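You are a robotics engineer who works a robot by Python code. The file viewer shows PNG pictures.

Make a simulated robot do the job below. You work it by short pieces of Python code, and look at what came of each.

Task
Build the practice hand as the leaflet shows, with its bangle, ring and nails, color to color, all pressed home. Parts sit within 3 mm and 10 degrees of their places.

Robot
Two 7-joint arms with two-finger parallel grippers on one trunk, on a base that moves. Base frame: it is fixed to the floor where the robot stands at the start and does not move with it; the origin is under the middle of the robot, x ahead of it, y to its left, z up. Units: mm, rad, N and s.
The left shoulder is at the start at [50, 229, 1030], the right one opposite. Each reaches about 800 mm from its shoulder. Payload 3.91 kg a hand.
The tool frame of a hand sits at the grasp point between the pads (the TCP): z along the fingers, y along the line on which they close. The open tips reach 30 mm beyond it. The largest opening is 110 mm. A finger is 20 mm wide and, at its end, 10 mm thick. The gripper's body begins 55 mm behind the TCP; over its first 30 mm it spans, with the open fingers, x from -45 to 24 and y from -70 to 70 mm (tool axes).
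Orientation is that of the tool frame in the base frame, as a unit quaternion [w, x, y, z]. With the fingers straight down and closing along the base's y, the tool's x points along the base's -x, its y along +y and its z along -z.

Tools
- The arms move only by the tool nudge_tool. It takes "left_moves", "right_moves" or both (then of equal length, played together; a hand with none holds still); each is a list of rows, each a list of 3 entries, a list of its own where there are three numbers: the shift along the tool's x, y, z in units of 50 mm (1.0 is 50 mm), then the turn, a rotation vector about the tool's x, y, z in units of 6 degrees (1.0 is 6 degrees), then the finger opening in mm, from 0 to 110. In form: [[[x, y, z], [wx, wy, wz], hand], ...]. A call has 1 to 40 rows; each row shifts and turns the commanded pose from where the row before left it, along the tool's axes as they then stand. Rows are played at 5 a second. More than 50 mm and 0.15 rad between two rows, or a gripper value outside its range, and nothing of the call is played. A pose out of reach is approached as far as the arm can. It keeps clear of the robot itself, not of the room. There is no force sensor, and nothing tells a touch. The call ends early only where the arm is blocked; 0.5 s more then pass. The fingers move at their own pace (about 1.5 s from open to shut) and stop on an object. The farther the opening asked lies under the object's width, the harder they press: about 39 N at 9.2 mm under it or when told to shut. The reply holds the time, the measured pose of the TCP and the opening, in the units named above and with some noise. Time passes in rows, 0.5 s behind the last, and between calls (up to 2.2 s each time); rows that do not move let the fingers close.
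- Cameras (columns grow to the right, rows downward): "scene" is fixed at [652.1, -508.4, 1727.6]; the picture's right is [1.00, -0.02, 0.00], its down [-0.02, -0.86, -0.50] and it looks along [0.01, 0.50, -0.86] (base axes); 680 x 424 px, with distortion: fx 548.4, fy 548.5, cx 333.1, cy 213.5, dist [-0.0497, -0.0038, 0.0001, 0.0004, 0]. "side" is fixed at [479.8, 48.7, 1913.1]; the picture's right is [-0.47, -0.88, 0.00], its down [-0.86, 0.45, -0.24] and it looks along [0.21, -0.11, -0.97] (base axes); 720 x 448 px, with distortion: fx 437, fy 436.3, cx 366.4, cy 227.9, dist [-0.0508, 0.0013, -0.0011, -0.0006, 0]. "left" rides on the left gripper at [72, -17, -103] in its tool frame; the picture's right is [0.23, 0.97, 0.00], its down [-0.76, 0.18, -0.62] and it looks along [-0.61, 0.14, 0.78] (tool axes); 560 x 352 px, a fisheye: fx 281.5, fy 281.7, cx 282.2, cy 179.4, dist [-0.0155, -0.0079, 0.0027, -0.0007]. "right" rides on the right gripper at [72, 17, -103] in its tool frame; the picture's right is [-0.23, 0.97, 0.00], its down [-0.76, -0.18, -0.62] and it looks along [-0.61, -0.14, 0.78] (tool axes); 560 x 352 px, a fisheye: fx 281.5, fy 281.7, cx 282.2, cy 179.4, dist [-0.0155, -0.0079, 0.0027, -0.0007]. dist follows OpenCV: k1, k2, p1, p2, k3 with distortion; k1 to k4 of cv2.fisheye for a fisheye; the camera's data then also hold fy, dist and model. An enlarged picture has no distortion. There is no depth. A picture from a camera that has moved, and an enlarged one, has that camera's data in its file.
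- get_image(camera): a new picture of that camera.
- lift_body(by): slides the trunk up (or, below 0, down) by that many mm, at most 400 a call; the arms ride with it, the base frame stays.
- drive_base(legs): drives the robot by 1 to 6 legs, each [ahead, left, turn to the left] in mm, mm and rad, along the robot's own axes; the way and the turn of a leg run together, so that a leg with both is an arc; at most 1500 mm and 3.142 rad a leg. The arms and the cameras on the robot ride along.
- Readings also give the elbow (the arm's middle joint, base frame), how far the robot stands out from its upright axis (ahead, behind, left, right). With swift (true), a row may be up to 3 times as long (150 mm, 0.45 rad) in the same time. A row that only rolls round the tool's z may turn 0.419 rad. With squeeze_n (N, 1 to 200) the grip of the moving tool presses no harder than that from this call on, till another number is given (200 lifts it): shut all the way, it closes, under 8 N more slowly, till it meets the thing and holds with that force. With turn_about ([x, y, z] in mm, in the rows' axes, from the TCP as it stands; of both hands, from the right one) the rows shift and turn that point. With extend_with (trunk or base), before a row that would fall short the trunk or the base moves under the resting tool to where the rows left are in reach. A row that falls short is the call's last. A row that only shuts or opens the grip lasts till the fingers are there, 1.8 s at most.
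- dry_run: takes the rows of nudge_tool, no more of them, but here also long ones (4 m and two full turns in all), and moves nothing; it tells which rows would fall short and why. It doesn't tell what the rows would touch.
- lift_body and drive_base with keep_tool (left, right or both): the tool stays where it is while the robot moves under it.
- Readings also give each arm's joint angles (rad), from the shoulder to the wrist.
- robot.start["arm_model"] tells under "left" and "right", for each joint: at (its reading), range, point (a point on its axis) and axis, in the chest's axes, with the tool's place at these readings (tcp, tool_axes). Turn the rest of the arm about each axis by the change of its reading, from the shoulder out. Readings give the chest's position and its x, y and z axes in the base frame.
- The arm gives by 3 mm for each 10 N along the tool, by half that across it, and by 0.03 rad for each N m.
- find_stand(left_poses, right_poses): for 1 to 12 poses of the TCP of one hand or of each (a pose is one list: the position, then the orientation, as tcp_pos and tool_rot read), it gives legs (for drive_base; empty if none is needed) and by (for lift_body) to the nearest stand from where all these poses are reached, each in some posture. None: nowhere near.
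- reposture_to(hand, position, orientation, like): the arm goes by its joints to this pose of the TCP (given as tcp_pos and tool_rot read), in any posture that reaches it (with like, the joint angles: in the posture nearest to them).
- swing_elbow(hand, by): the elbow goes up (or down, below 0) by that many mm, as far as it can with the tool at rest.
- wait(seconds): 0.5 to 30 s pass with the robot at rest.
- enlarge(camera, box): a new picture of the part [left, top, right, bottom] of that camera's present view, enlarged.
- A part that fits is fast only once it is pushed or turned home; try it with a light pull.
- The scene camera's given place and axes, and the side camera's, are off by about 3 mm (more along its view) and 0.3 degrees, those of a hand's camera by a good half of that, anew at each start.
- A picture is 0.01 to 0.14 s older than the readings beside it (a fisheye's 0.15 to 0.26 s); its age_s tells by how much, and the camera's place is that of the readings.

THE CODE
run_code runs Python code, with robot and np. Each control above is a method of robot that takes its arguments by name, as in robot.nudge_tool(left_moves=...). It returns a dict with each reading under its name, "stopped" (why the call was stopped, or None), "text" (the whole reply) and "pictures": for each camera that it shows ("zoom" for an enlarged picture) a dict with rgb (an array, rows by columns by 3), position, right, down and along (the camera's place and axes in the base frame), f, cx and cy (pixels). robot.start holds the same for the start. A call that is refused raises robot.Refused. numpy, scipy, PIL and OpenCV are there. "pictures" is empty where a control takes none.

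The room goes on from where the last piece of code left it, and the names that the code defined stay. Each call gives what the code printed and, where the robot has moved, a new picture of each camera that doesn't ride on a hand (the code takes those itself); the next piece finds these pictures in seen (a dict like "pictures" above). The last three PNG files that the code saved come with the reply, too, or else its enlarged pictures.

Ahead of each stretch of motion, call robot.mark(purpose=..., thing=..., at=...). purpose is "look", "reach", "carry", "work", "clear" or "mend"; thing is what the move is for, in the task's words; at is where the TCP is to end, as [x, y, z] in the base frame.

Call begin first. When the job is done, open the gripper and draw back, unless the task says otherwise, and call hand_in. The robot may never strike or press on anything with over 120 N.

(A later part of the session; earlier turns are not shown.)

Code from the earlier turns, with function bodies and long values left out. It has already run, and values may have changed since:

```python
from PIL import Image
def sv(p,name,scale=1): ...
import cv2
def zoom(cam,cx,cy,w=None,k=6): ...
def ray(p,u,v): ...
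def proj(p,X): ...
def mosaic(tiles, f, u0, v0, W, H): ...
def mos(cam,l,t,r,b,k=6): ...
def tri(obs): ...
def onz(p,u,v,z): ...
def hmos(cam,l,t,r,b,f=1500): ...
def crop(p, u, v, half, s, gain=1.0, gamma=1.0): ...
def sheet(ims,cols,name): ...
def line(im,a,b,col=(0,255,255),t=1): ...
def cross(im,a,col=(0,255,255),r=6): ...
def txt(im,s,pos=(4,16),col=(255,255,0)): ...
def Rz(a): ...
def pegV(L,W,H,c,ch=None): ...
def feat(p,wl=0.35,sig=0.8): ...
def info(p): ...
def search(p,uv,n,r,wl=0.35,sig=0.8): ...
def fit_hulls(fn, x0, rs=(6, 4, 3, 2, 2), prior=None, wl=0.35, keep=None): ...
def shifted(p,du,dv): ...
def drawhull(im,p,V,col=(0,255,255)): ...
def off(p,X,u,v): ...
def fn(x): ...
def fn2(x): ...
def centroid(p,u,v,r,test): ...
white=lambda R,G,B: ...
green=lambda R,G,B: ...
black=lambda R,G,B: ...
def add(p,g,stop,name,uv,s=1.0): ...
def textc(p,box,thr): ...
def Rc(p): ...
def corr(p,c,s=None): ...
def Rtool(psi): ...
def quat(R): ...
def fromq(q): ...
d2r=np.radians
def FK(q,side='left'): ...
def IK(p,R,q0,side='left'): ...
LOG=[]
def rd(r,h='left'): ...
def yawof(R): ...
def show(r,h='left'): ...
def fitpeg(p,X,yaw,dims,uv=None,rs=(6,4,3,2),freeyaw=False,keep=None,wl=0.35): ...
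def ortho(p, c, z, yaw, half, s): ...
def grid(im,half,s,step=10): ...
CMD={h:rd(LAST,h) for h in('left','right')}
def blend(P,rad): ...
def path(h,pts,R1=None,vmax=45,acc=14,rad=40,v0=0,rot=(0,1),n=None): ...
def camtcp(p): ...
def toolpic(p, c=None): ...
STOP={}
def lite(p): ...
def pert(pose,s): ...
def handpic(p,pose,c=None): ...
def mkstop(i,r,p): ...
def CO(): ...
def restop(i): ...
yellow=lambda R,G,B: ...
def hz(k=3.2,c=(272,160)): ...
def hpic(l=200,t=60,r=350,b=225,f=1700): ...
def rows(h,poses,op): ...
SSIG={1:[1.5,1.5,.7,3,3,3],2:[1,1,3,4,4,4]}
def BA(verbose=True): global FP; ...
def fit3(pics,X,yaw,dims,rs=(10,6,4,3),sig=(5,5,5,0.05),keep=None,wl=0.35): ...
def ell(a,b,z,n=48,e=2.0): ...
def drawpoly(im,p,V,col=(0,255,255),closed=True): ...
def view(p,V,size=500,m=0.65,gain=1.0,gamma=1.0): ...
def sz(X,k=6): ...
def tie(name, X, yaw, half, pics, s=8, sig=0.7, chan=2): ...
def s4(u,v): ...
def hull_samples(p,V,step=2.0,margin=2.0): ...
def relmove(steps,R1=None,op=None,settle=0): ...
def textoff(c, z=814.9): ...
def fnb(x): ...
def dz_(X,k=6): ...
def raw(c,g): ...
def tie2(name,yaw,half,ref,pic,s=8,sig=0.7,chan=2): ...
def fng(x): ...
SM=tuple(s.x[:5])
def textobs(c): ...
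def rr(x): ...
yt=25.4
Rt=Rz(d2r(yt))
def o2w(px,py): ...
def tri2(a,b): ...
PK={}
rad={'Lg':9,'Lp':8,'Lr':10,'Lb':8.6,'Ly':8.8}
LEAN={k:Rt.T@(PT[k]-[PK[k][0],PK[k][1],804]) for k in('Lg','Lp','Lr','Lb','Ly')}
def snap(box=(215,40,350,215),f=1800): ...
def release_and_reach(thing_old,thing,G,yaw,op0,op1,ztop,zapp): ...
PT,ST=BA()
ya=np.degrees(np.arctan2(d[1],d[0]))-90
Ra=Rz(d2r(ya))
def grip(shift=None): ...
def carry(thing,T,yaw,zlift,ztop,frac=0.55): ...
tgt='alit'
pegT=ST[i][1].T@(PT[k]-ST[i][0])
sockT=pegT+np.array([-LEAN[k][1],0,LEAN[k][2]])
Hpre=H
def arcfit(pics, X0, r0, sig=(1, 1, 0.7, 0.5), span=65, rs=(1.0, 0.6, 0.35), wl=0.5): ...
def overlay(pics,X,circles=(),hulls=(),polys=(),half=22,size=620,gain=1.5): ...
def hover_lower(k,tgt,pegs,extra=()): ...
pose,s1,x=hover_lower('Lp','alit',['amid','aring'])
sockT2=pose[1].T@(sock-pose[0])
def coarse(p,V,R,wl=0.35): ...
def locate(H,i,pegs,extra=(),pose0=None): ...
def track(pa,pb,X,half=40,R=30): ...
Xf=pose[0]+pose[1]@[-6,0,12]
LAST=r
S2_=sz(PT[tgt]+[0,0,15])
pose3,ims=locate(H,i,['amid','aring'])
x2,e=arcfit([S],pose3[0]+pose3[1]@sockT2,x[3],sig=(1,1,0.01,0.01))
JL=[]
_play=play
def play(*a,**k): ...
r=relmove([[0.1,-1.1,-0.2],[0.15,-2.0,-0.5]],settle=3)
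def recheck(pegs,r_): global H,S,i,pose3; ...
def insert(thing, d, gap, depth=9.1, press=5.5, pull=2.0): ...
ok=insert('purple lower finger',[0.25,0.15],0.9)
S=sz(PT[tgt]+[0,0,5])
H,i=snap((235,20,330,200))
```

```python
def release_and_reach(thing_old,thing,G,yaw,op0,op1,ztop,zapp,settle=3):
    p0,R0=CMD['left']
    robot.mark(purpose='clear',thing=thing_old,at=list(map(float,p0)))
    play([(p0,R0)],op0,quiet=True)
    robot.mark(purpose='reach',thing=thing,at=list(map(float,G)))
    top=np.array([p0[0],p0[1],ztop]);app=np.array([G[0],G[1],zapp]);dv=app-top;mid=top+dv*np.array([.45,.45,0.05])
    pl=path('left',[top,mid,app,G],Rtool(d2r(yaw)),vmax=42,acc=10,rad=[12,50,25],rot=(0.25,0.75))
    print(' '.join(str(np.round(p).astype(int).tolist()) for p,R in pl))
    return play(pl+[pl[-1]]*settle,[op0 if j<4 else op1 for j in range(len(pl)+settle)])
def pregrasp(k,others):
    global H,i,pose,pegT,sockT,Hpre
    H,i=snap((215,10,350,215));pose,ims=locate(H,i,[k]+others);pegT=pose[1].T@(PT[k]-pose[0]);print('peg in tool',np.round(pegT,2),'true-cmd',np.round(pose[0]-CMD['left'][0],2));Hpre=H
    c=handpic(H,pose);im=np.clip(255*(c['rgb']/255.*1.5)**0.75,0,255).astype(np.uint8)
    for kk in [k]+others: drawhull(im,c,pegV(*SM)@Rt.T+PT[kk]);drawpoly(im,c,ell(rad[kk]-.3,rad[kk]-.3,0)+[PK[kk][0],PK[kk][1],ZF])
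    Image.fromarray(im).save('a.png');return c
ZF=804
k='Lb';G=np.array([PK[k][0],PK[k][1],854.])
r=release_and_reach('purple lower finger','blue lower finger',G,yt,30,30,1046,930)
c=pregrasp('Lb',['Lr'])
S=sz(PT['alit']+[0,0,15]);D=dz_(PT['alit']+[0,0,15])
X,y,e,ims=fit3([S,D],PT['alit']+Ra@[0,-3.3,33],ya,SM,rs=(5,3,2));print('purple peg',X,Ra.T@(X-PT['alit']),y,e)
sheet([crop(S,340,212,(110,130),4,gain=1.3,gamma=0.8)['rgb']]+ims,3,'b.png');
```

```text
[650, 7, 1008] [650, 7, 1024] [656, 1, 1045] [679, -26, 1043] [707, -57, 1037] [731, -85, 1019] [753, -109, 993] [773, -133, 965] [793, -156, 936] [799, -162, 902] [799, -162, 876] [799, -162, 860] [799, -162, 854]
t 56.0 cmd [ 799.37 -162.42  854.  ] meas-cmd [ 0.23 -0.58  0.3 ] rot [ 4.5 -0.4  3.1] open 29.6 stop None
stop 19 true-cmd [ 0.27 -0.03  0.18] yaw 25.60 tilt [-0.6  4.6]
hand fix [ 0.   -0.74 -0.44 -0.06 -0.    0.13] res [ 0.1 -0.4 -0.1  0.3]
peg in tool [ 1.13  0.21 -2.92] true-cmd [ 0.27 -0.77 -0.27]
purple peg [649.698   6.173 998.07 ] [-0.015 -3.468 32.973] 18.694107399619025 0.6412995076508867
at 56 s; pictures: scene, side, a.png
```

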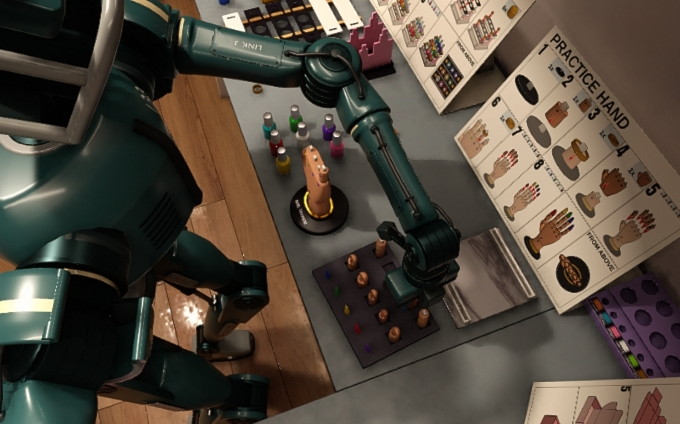

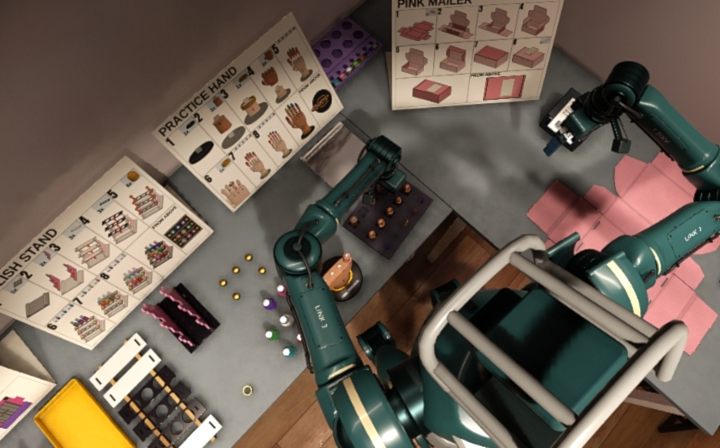

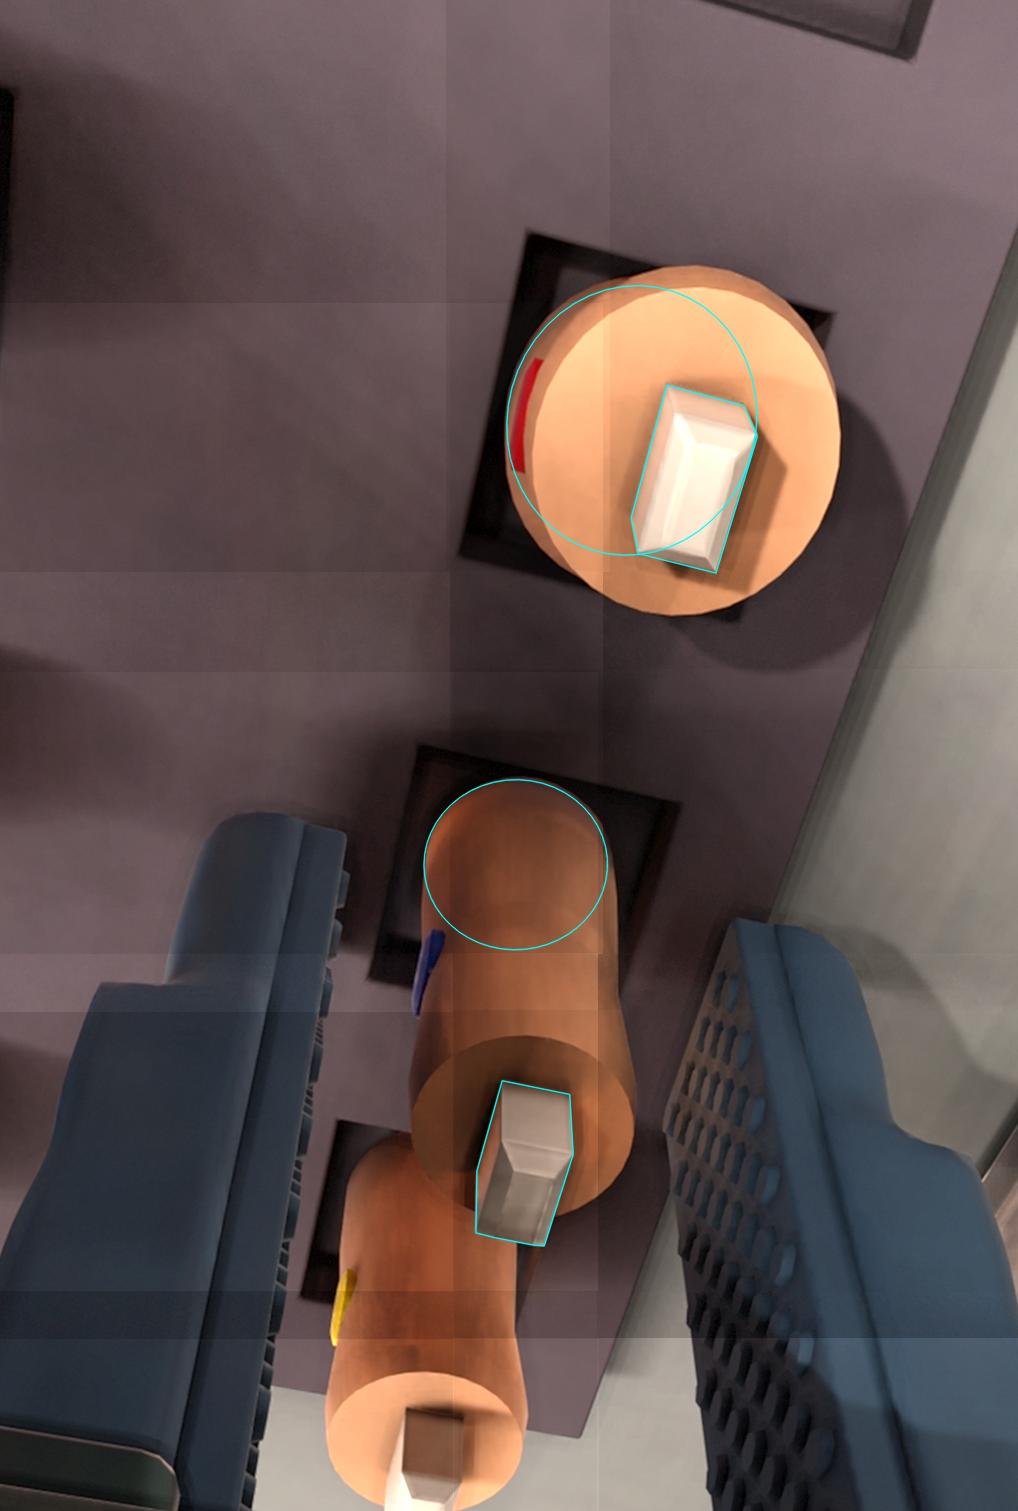

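```python
ZF=803.6
LEN={'Lp':33,'Lb':44,'Lg':47,'Ly':41,'Lr':32}
PT['Fp']=X
OFF=np.array([-0.55,0,-0.4])
def carry(thing,T,yaw,zlift,ztop,frac=0.55,settle=4,via=None):
    p0,R0=CMD['left'];robot.mark(purpose='carry',thing=thing,at=list(map(float,T)))
    a=np.array([p0[0],p0[1],zlift]);top=np.array([T[0],T[1],ztop]) if via is None else np.array(via);mid=a+(top-a)*np.array([frac,frac,1])
    pl=path('left',[a,mid,top,T],Rtool(d2r(yaw)),vmax=42,acc=9,rad=[28,50,12],rot=(0.25,0.8))
    print(' '.join(str(np.round(p).astype(int).tolist()) for p,R in pl))
    return play(pl+[pl[-1]]*settle,0)
def lower_to_hover(k,thing,tg,ztop,pegs,via=None):
    global tgt,pegT,sockT,H,i,S,pose,s1,x,sockT2
    tgt=tg;pegT[1]=0;sockT=pegT+np.array([-LEAN[k][1],0,LEN[k]+9.1])
    R1=Rtool(d2r(ya));T=PT[tgt]+[0,0,3.5]-R1@sockT-OFF
    grip();carry(thing,T,ya,935,ztop,via=via)
    H,i=snap((215,10,350,215));S=sz(PT[tgt]+[0,0,15])
    pose,s1,x=hover_lower(k,tgt,pegs);sockT2=pose[1].T@((s1+x[:3])/2-pose[0]);print('true-cmd',pose[0]-CMD['left'][0])
lower_to_hover('Lb','blue lower finger','aring',1062,['amid','aix'])
```

```text
t 56.8 cmd [ 799.37 -162.42  854.  ] meas-cmd [ 0.23 -0.48  0.3 ] rot [ 4.4 -0.4  5.8] open 14.8 stop None
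[799, -162, 859] [799, -162, 872] [799, -162, 893] [798, -161, 922] [787, -147, 954] [768, -124, 981] [750, -102, 1008] [731, -79, 1035] [710, -53, 1054] [685, -22, 1062] [662, 6, 1062] [644, 28, 1058] [643, 29, 1037] [643, 29, 1024] [643, 29, 1019]
t 60.7 cmd [ 642.59   29.48 1019.18] meas-cmd [-0.39 -0.08  0.62] rot [-5.6 -0.9  0.4] open 14.7 stop None
stop 20 true-cmd [-0.29  0.11  0.7 ] yaw 18.21 tilt [ 0.6 -4.2]
hand fix [-0.44  0.15 -0.03  0.06  0.31  0.19] res [-0.   0.1 -0.  -0.1]
top peg in tool [ 1.07 -0.12 -2.92] was [ 1.13  0.   -2.92] yaw 17.3 0.7
socket by peg [641.47  30.39 969.67] by rim [641.73  30.55 969.64   7.95] 0.08
to go by peg [ 0.26  0.03 -4.57] by rim [ 0.   -0.13 -4.53] tcp [ 641.86   29.75 1019.85]
true-cmd [-0.733  0.267  0.672]
at 61 s; pictures: scene, side, a.png, b.png
```

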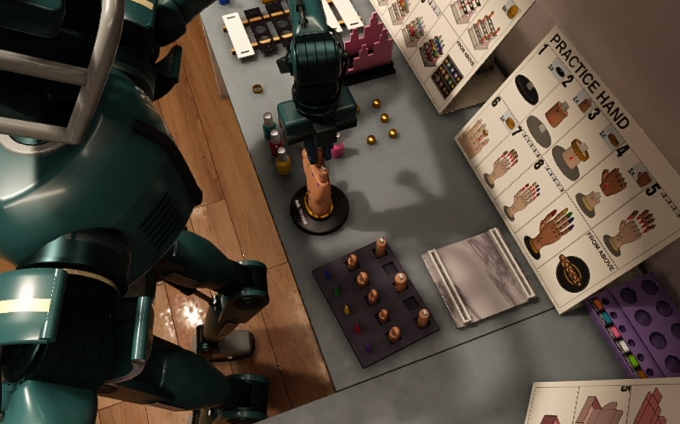

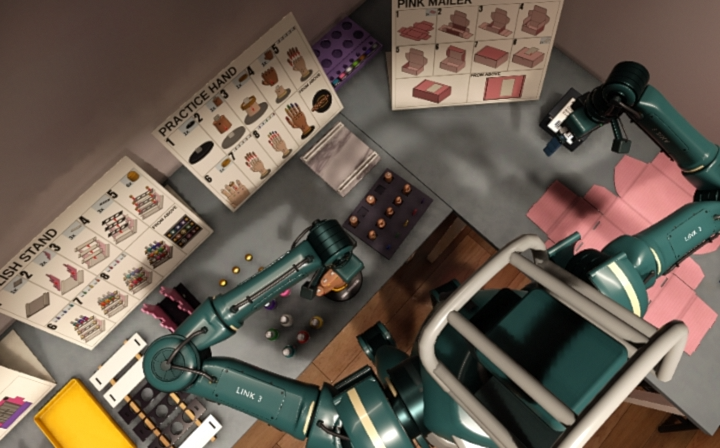

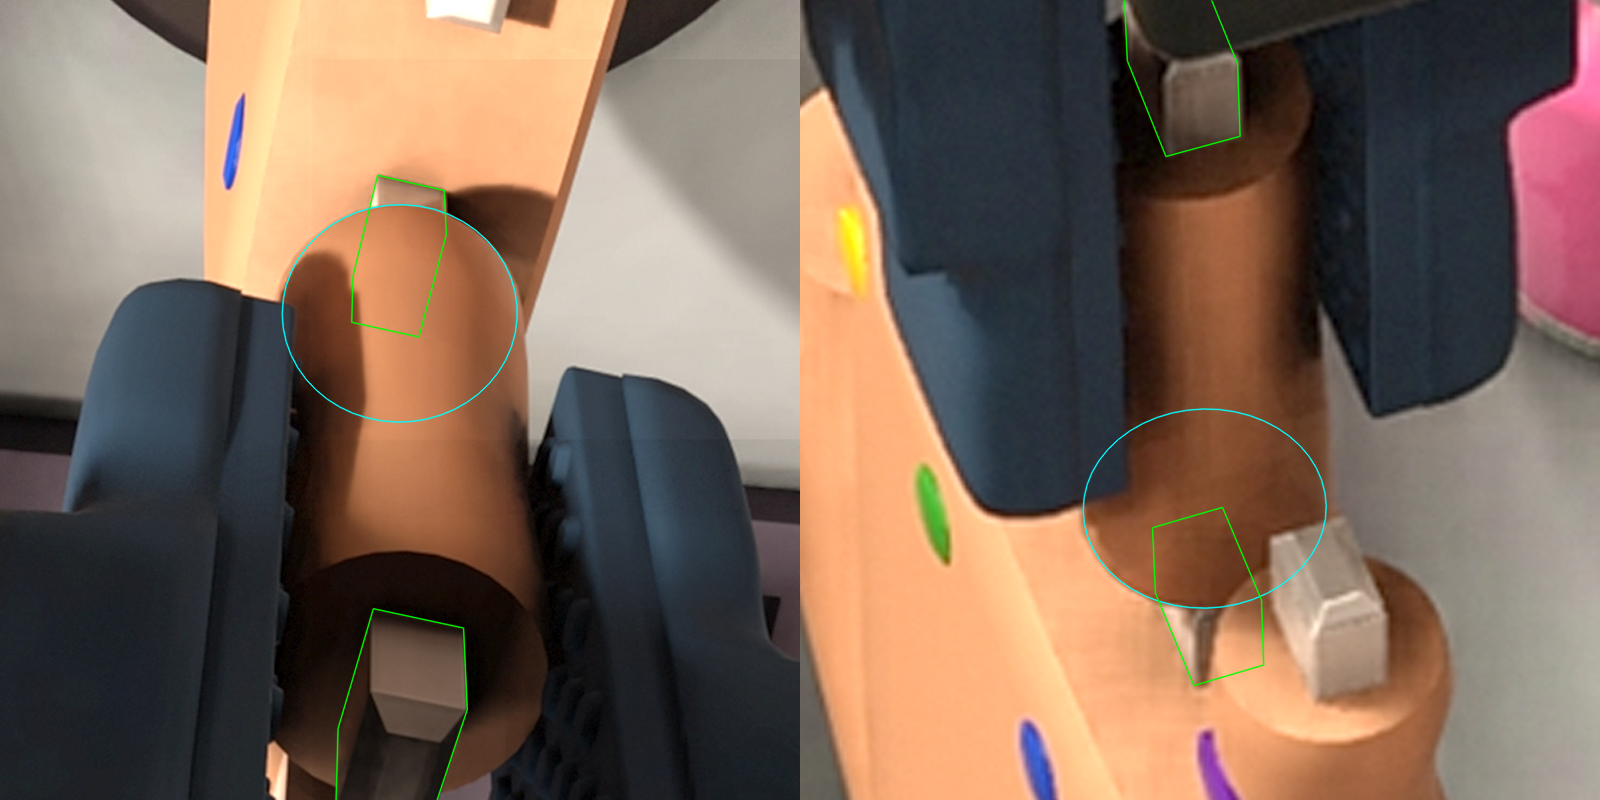

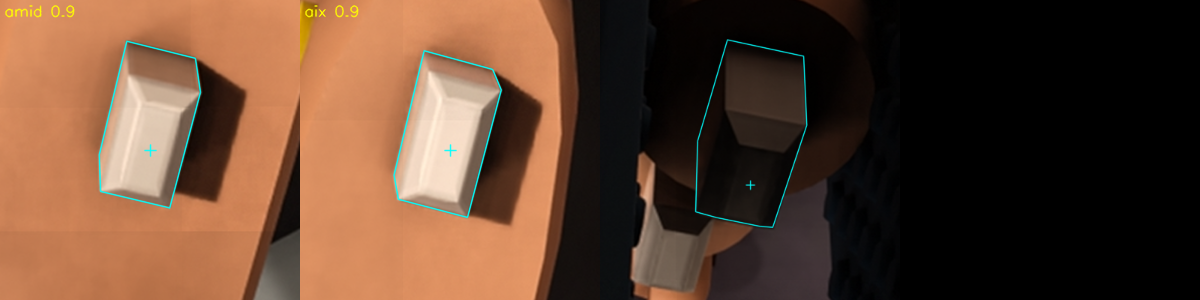

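```python
ok=insert('blue lower finger',[0.15,-0.05],4.55);print(ok)
def seated(name,tg,k):
    S=sz(PT[tg]+[0,0,25]);D=dz_(PT[tg]+[0,0,25])
    X,y,e,ims=fit3([S,D],PT[tg]+Ra@[0,LEAN[k][1],LEN[k]],ya,SM,rs=(5,3,2));print(name,'peg',X,Ra.T@(X-PT[tg]),round(y,1),round(e,2));PT[name]=X
    sheet([crop(S,340,212,(110,130),2.5,gain=1.3,gamma=0.8)['rgb']]+ims,3,'b.png')
if ok:
    k='Lg';G=np.array([PK[k][0],PK[k][1],855.])+Rt@[0,LEAN[k][1]*0.6,0]
    r=release_and_reach('blue lower finger','green lower finger',G,yt,30,30,1058,930)
    c=pregrasp('Lg',[]);seated('Fb','aring','Lb')
```

```text
t 62.0 cmd [ 642.74   29.43 1009.63] meas-cmd [-0.94  0.87  0.97] rot [-5.6 -0.9  0.4] open 14.7 stop None
t 63.1 cmd [ 642.74   29.43 1000.03] meas-cmd [-1.14 -0.23  6.37] rot [ 0.4 -2.8 -1.3] open 14.7 stop None
pressed: above expected seat by 0.25
t 64.2 cmd [ 642.74   29.43 1008.4 ] meas-cmd [-1.14 -0.23 -2.  ] rot [ 0.  -0.  -1.3] open 14.7 stop None
pulled: gave 0.00
True
[643, 29, 1014] [643, 29, 1029] [644, 28, 1053] [669, 8, 1054] [696, -14, 1035] [715, -30, 1003] [731, -43, 968] [747, -56, 933] [750, -59, 900] [750, -59, 876] [750, -59, 861] [750, -59, 855]
t 67.8 cmd [750.12 -58.58 855.  ] meas-cmd [-1.12  0.48 -1.5 ] rot [1.1 1.7 0.3] open 29.8 stop None
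stop 21 true-cmd [-0.7   1.1  -0.98] yaw 25.41 tilt [-2.4  0.9]
hand fix [ 0.44 -0.65  0.41  0.05  0.03 -0.  ] res [-0.   0.2]
peg in tool [ 0.13  0.16 -5.23] true-cmd [-0.26  0.46 -0.57]
Fb peg [ 641.631   30.584 1009.092] [-0.049  0.188 43.989] 16.5 0.45
at 68 s; pictures: scene, side, a.png, b.png
```

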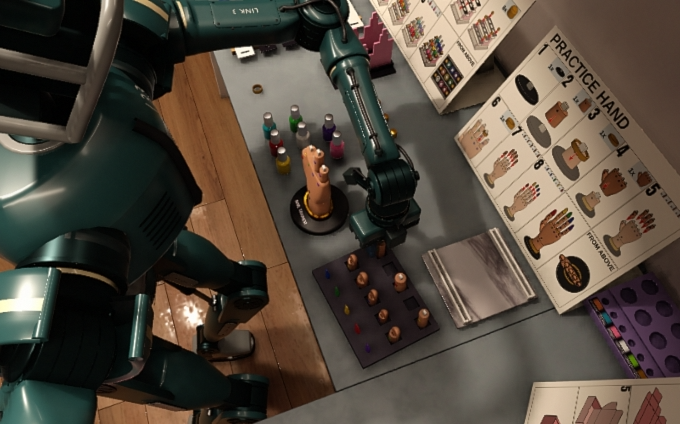

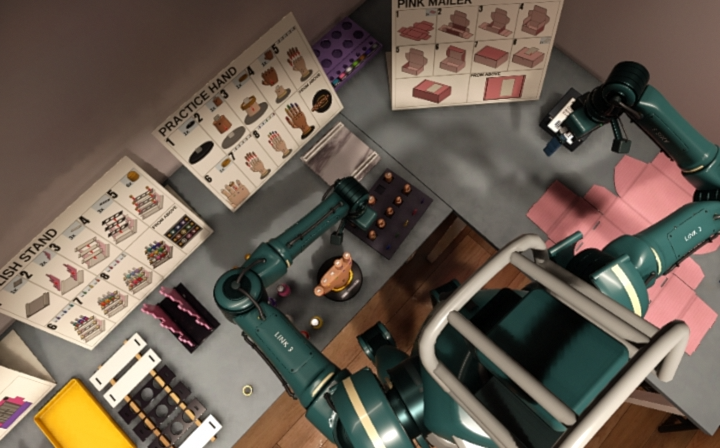

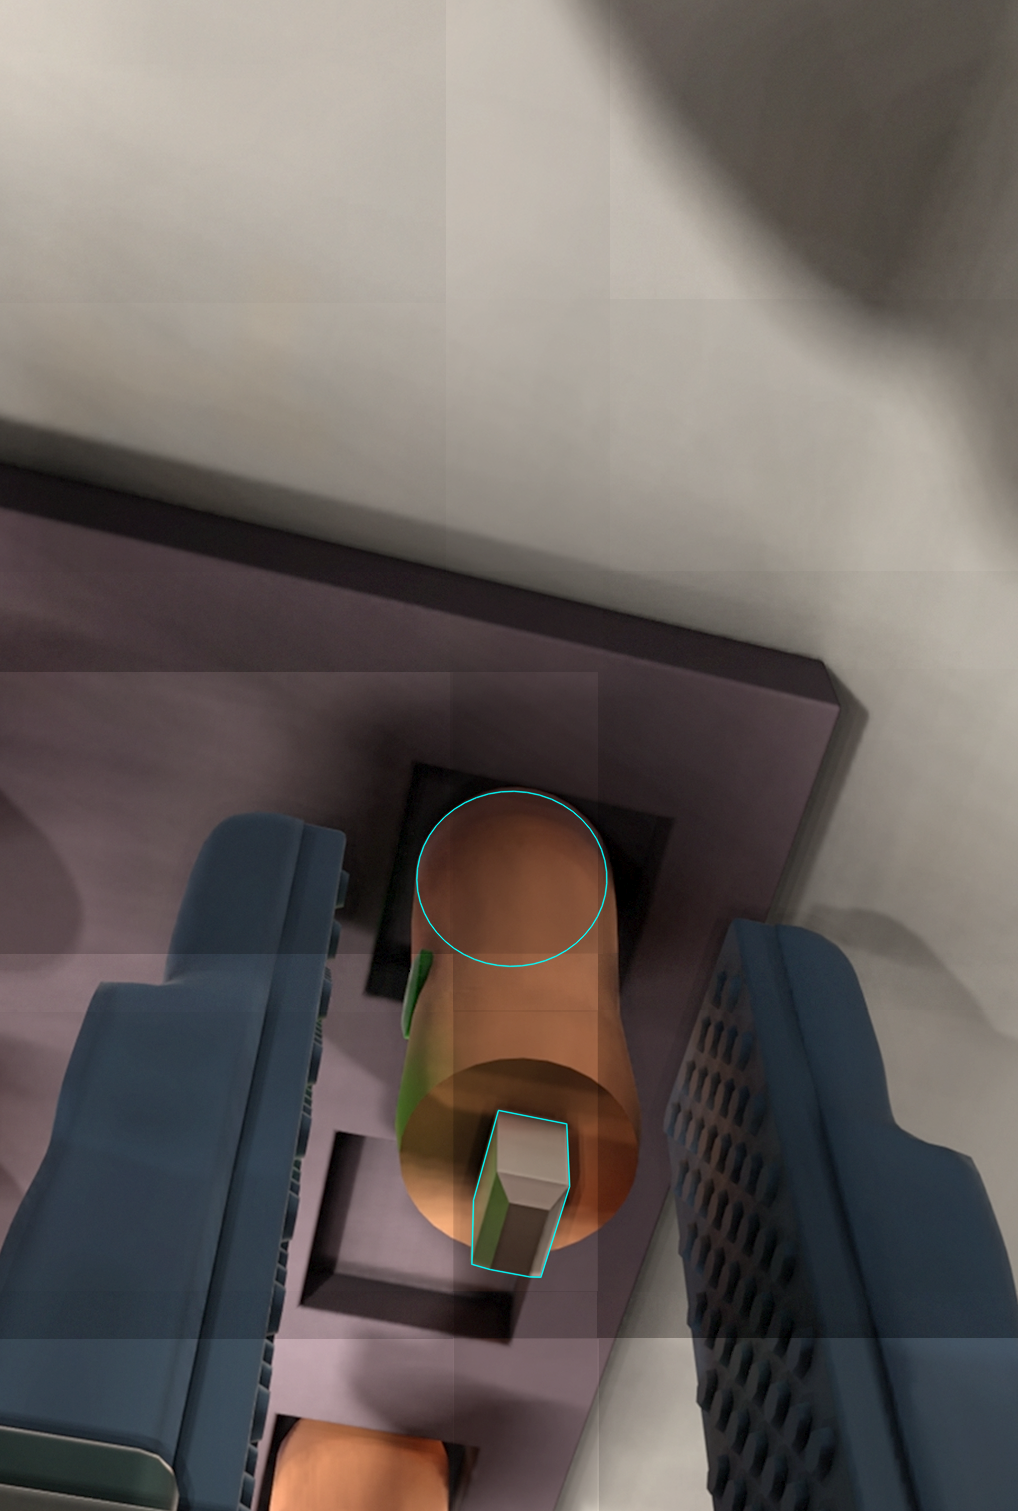

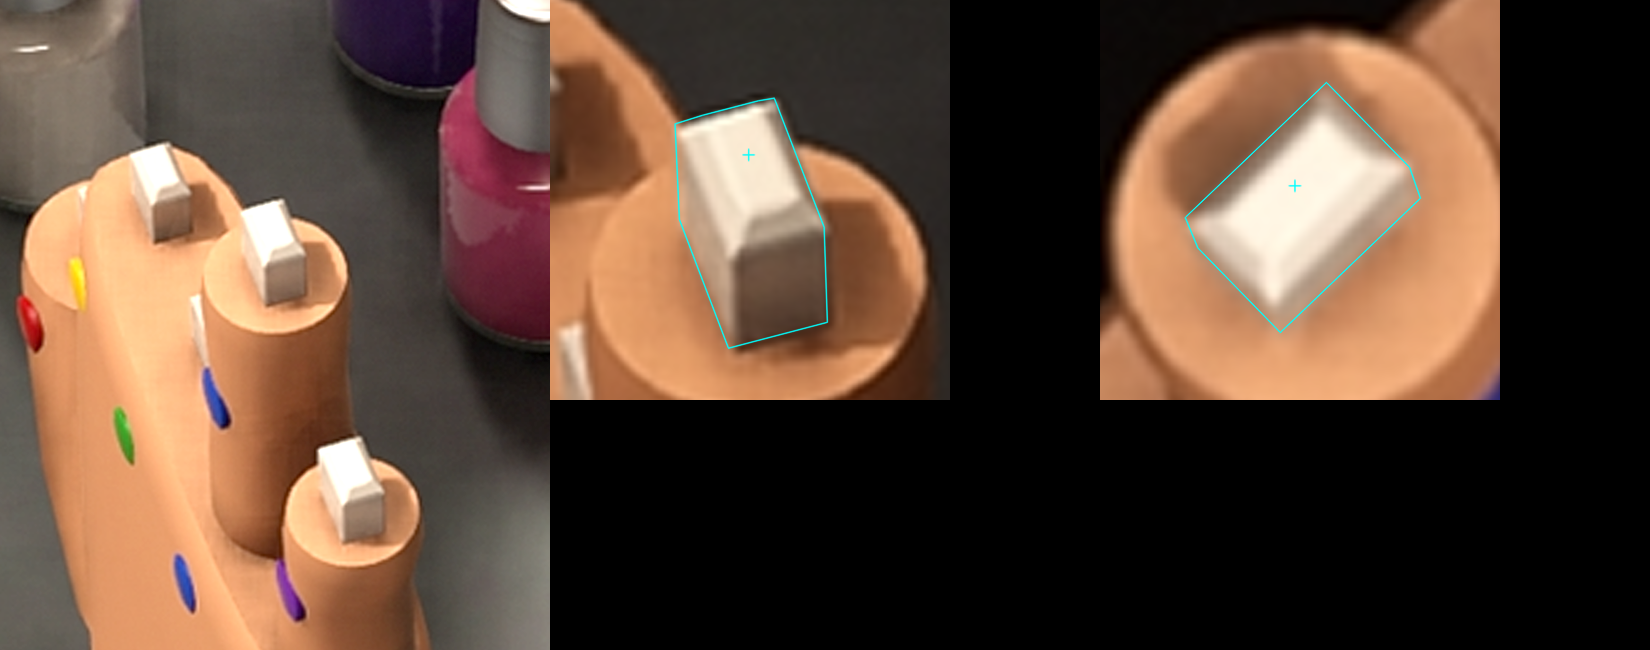

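```python
OFF=np.array([-0.65,0.15,0.0])
lower_to_hover('Lg','green lower finger','amid',1074,['aix','ath'])
```

```text
t 68.6 cmd [750.12 -58.58 855.  ] meas-cmd [-1.22  0.48 -1.6 ] rot [ 0.4  4.4 -1.4] open 16.0 stop None
[750, -59, 860] [750, -59, 875] [750, -59, 898] [748, -57, 930] [736, -45, 967] [720, -29, 1002] [703, -13, 1038] [682, 7, 1066] [654, 34, 1074] [635, 52, 1063] [635, 52, 1039] [635, 52, 1025] [635, 52, 1019]
t 72.1 cmd [ 635.16   52.28 1019.48] meas-cmd [-1.66 -0.58  0.42] rot [1.2 1.6 3.1] open 16.0 stop None
stop 22 true-cmd [-1.69  0.19  0.16] yaw 18.37 tilt [-1.5 -0.8]
hand fix [ 0.53 -0.2  -0.64 -2.01 -2.96 -1.36] res [-0.5 -1.3  0.6  1.4]
top peg in tool [ 0.28  0.02 -5.23] was [ 0.13  0.   -5.23] yaw 17.5 0.97
socket by peg [634.38  51.22 968.14] by rim [634.38  51.45 967.91   8.5 ] 0.08
to go by peg [ 0.48  0.16 -3.03] by rim [ 0.47 -0.08 -2.8 ] tcp [ 633.99   52.27 1019.  ]
true-cmd [-1.166 -0.013 -0.476]
at 72 s; pictures: scene, side, a.png, b.png
```

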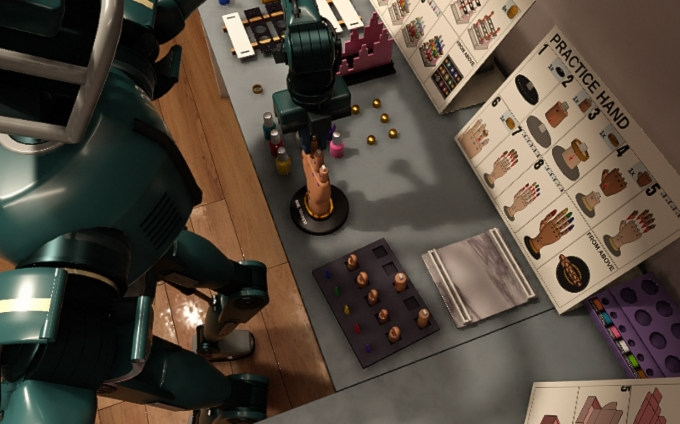

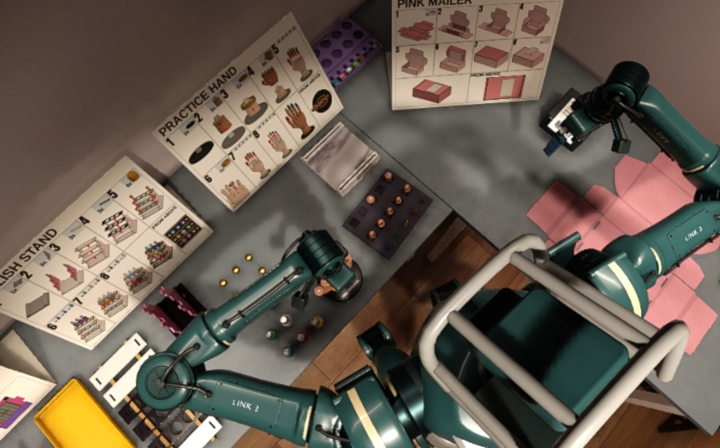

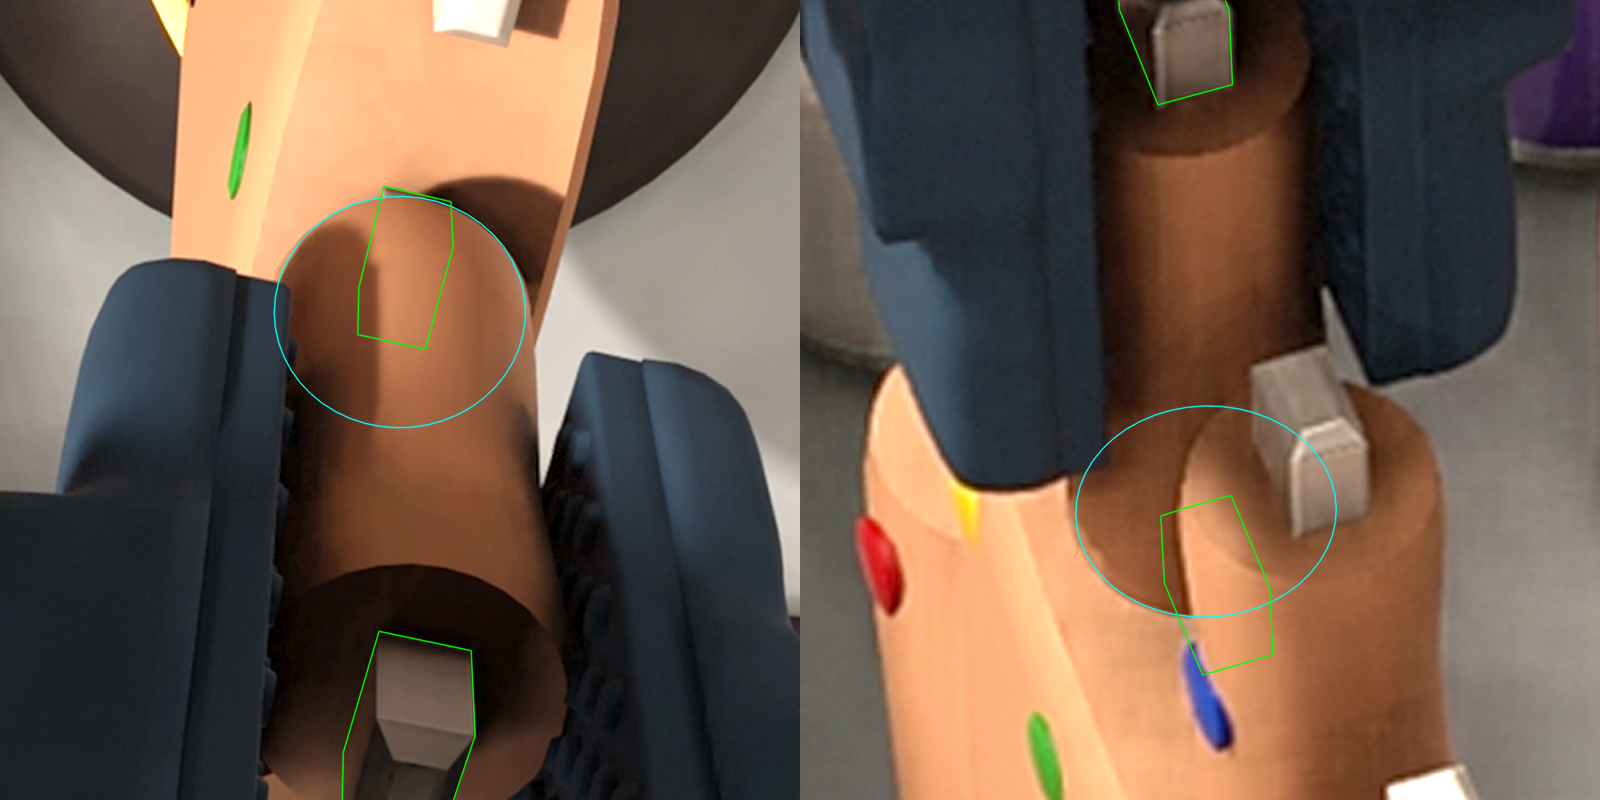

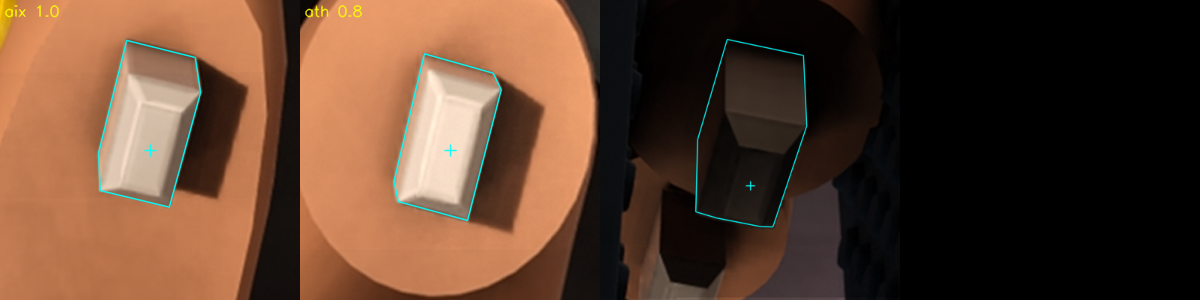

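```python
c=handpic(H,STOP[i])
for a_ in('aix','ath'):
    d0=coarse(c,pegV(*SM)@Ra.T+PT[a_],36);uv,_,e,im=fitpeg(c,PT[a_],ya,SM,proj(c,PT[a_])+d0,rs=(6,4,3));add(H,'left',i,a_,uv,1.0)
SSIG[i]=[.5,.5,.5,2.2,2.2,2.2]
ok=insert('green lower finger',[0.48,0.05],3.2);print(ok)
if ok:
    k='Ly';G=np.array([PK[k][0],PK[k][1],853.])+Rt@[0,LEAN[k][1]*0.7,0]
    r=release_and_reach('green lower finger','yellow lower finger',G,yt,30,30,1061,930)
    c=pregrasp('Ly',[]);seated('Fg','amid','Lg')
```

```text
t 73.4 cmd [ 635.64   52.33 1011.27] meas-cmd [-1.54 -0.53 -1.27] rot [1.2 1.6 3.1] open 16.0 stop None
t 74.5 cmd [ 635.64   52.33 1001.68] meas-cmd [-0.14 -0.33  5.92] rot [ 0.  -0.   3.1] open 16.0 stop None
pressed: above expected seat by 0.00
t 75.4 cmd [ 635.64   52.33 1009.6 ] meas-cmd [-0.04 -0.13 -2.  ] rot [1.2 1.6 3.1] open 16.0 stop None
pulled: gave 0.00
True
[636, 52, 1015] [636, 52, 1029] [636, 52, 1052] [652, 30, 1060] [675, -2, 1058] [698, -33, 1055] [720, -64, 1044] [740, -92, 1024] [759, -117, 1001] [777, -143, 977] [796, -169, 954] [812, -191, 927] [815, -195, 896] [815, -195, 873] [815, -195, 858] [815, -195, 853]
t 80.2 cmd [ 814.55 -194.55  853.  ] meas-cmd [-1.55 -0.25  1.4 ] rot [ 0.6 -2.8 -1.4] open 30.1 stop None
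stop 23 true-cmd [-1.72 -0.29  0.86] yaw 25.31 tilt [3.2 0.9]
hand fix [ 0.46 -0.64  0.39  0.01 -0.01 -0.02] res [-0.   0.2]
peg in tool [1.54 1.66 0.51] true-cmd [-1.27 -0.93  1.24]
Fg peg [ 634.599   52.049 1012.45 ] [-0.033  0.717 47.338] 18.1 0.9
at 80 s; pictures: scene, side, a.png, b.png
```

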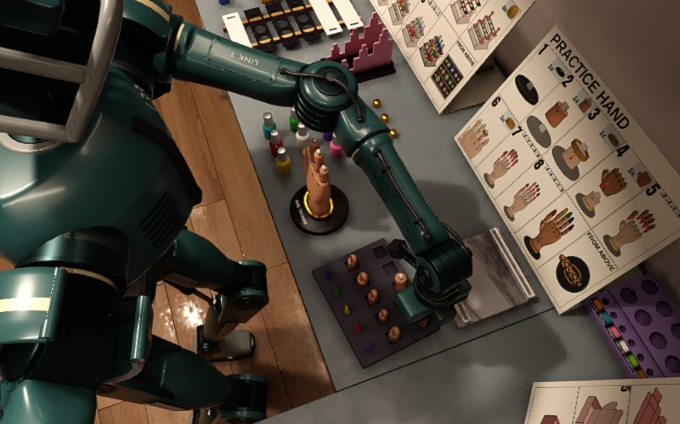

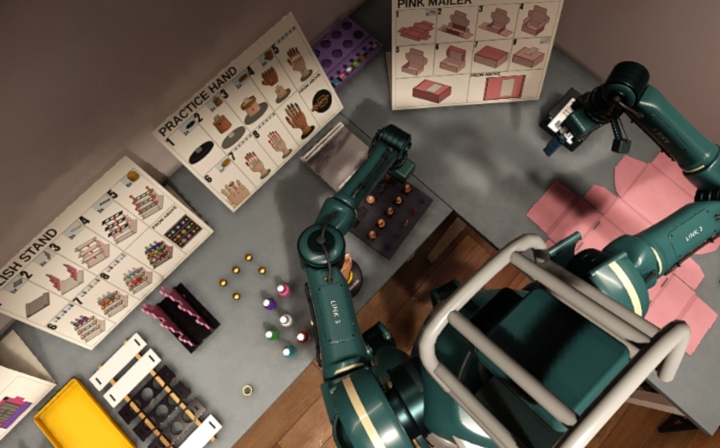

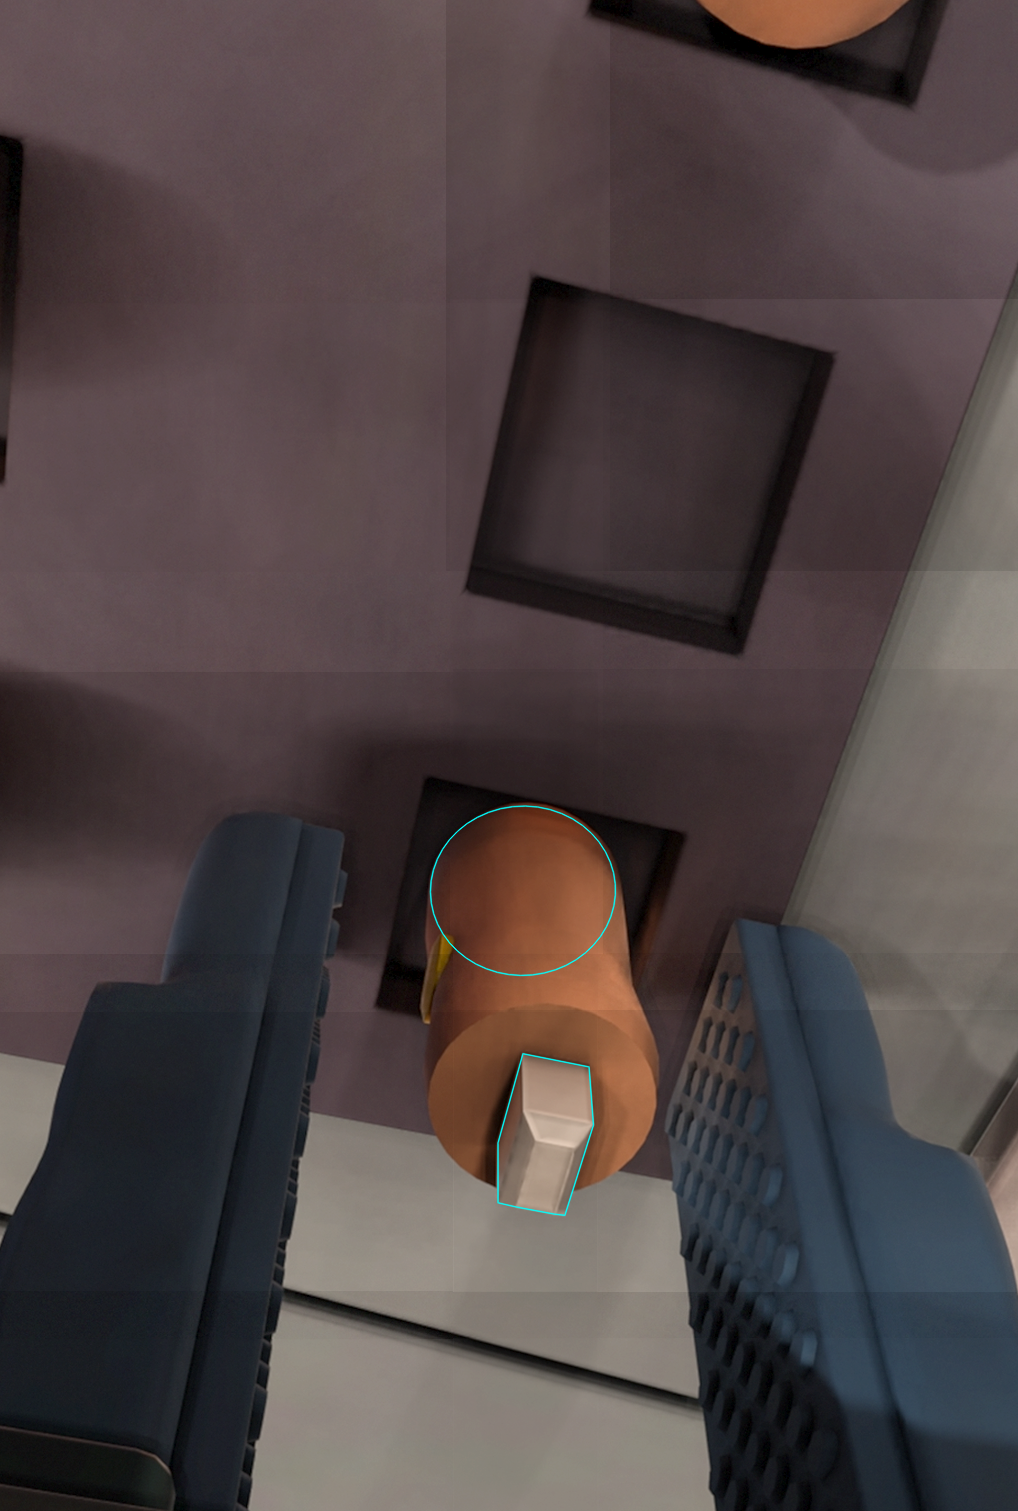

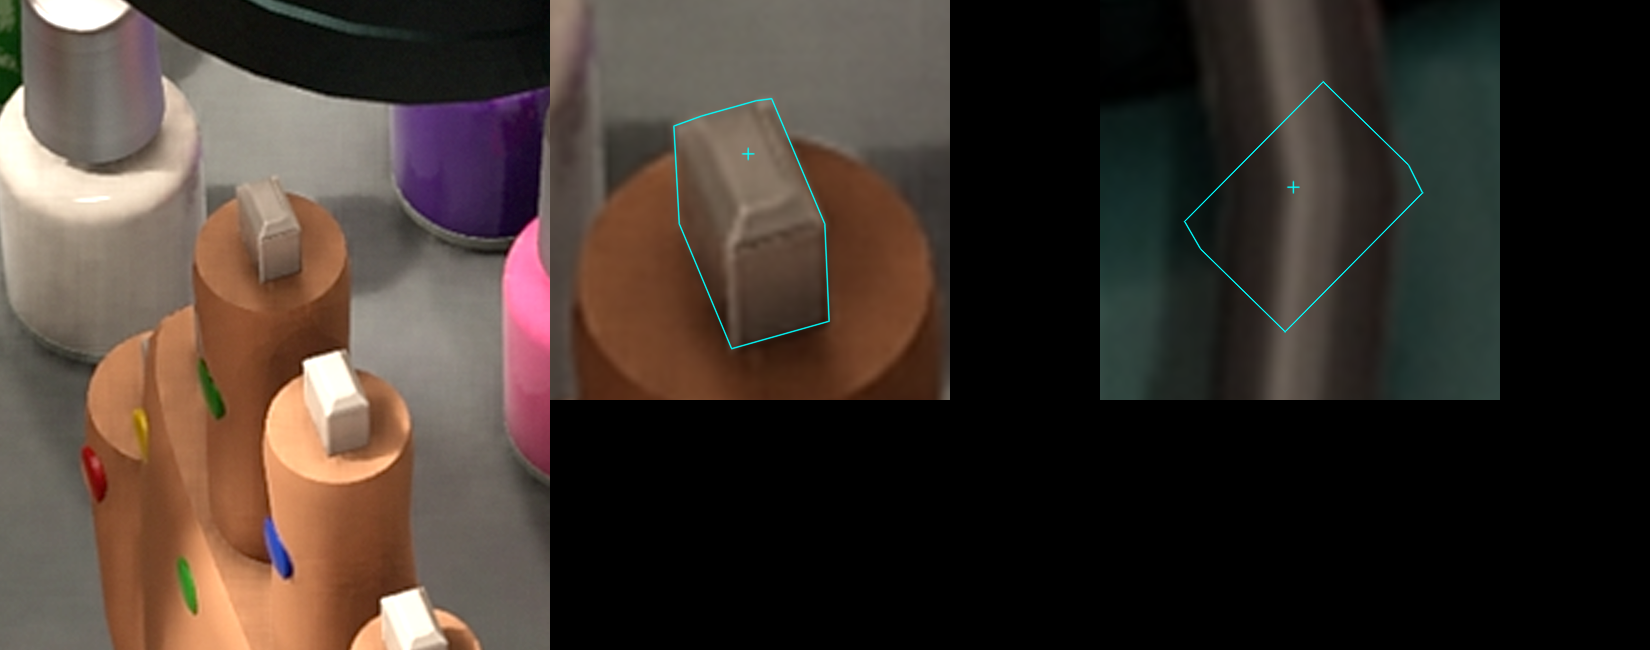

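```python
print('elbow',LAST['left_elbow'],'chest',LAST['chest position'])
PT,ST=BA(False);AC=(PT['amid']+PT['aring'])/2;print(PT['ath'],Ra.T@(PT['ath']-AC))
def lower_to_hover(k,thing,tg,ztop,pegs,via=None):
    global tgt,pegT,sockT,H,i,S,pose,s1,x,sockT2
    sh=pose[1]@[0,pegT[1],0] if abs(pegT[1])>0.6 else None
    tgt=tg;pegT[1]=0;sockT=pegT+np.array([-LEAN[k][1],0,LEN[k]+9.1])
    R1=Rtool(d2r(ya));T=PT[tgt]+[0,0,3.5]-R1@sockT-OFF
    grip(sh);carry(thing,T,ya,935,ztop,via=via)
    H,i=snap((215,10,350,215));S=sz(PT[tgt]+[0,0,15])
    pose,s1,x=hover_lower(k,tgt,pegs,[(X,uv,0.8) for X,uv,_ in textobs(handpic(H,STOP[i]))]);sockT2=pose[1].T@((s1+x[:3])/2-pose[0]);print('true-cmd',pose[0]-CMD['left'][0])
OFF=np.array([-0.8,0.1,-0.1])
lower_to_hover('Ly','yellow lower finger','aix',1076,['ath'])
```

```text
elbow [653.8, 48.4, 1116.4] chest [317.0, -115.5, 1181.9]
[620.047  96.209 927.277] [  0.059  58.218 -38.006]
t 81.4 cmd [ 816.05 -193.84  853.01] meas-cmd [-0.85  0.14 -0.31] rot [ 0.6 -2.8 -1.4] open 15.3 stop None
[816, -194, 858] [816, -194, 872] [816, -194, 894] [815, -192, 924] [802, -174, 954] [784, -148, 979] [765, -122, 1004] [747, -95, 1029] [728, -69, 1054] [707, -39, 1070] [684, -6, 1076] [661, 27, 1076] [639, 59, 1076] [628, 74, 1060] [628, 74, 1038] [628, 74, 1025] [628, 74, 1020]
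t 85.7 cmd [ 628.02   74.16 1019.5 ] meas-cmd [-2.82 -0.66  1.5 ] rot [-4.9  3.5  3.1] open 15.3 stop None
stop 24 true-cmd [-2.28 -0.81  1.64] yaw 18.36 tilt [-3.5 -4.1]
hand fix [ 1.22  0.44 -0.18  2.3  -3.48  0.24] res [ 0.3  0.3  0.3 -0.5 -0.1  0.1]
top peg in tool [0.34 0.35 0.51] was [1.54 0.   0.51] yaw 16.8 1.03
socket by peg [628.32  70.72 970.36] by rim [628.35  71.41 969.5    7.97] 0.27
to go by peg [-0.46  1.58 -5.07] by rim [-0.49  0.9  -4.21] tcp [ 626.96   73.79 1020.96]
true-cmd [-1.061 -0.368  1.462]
at 86 s; pictures: scene, side, a.png, b.png
```

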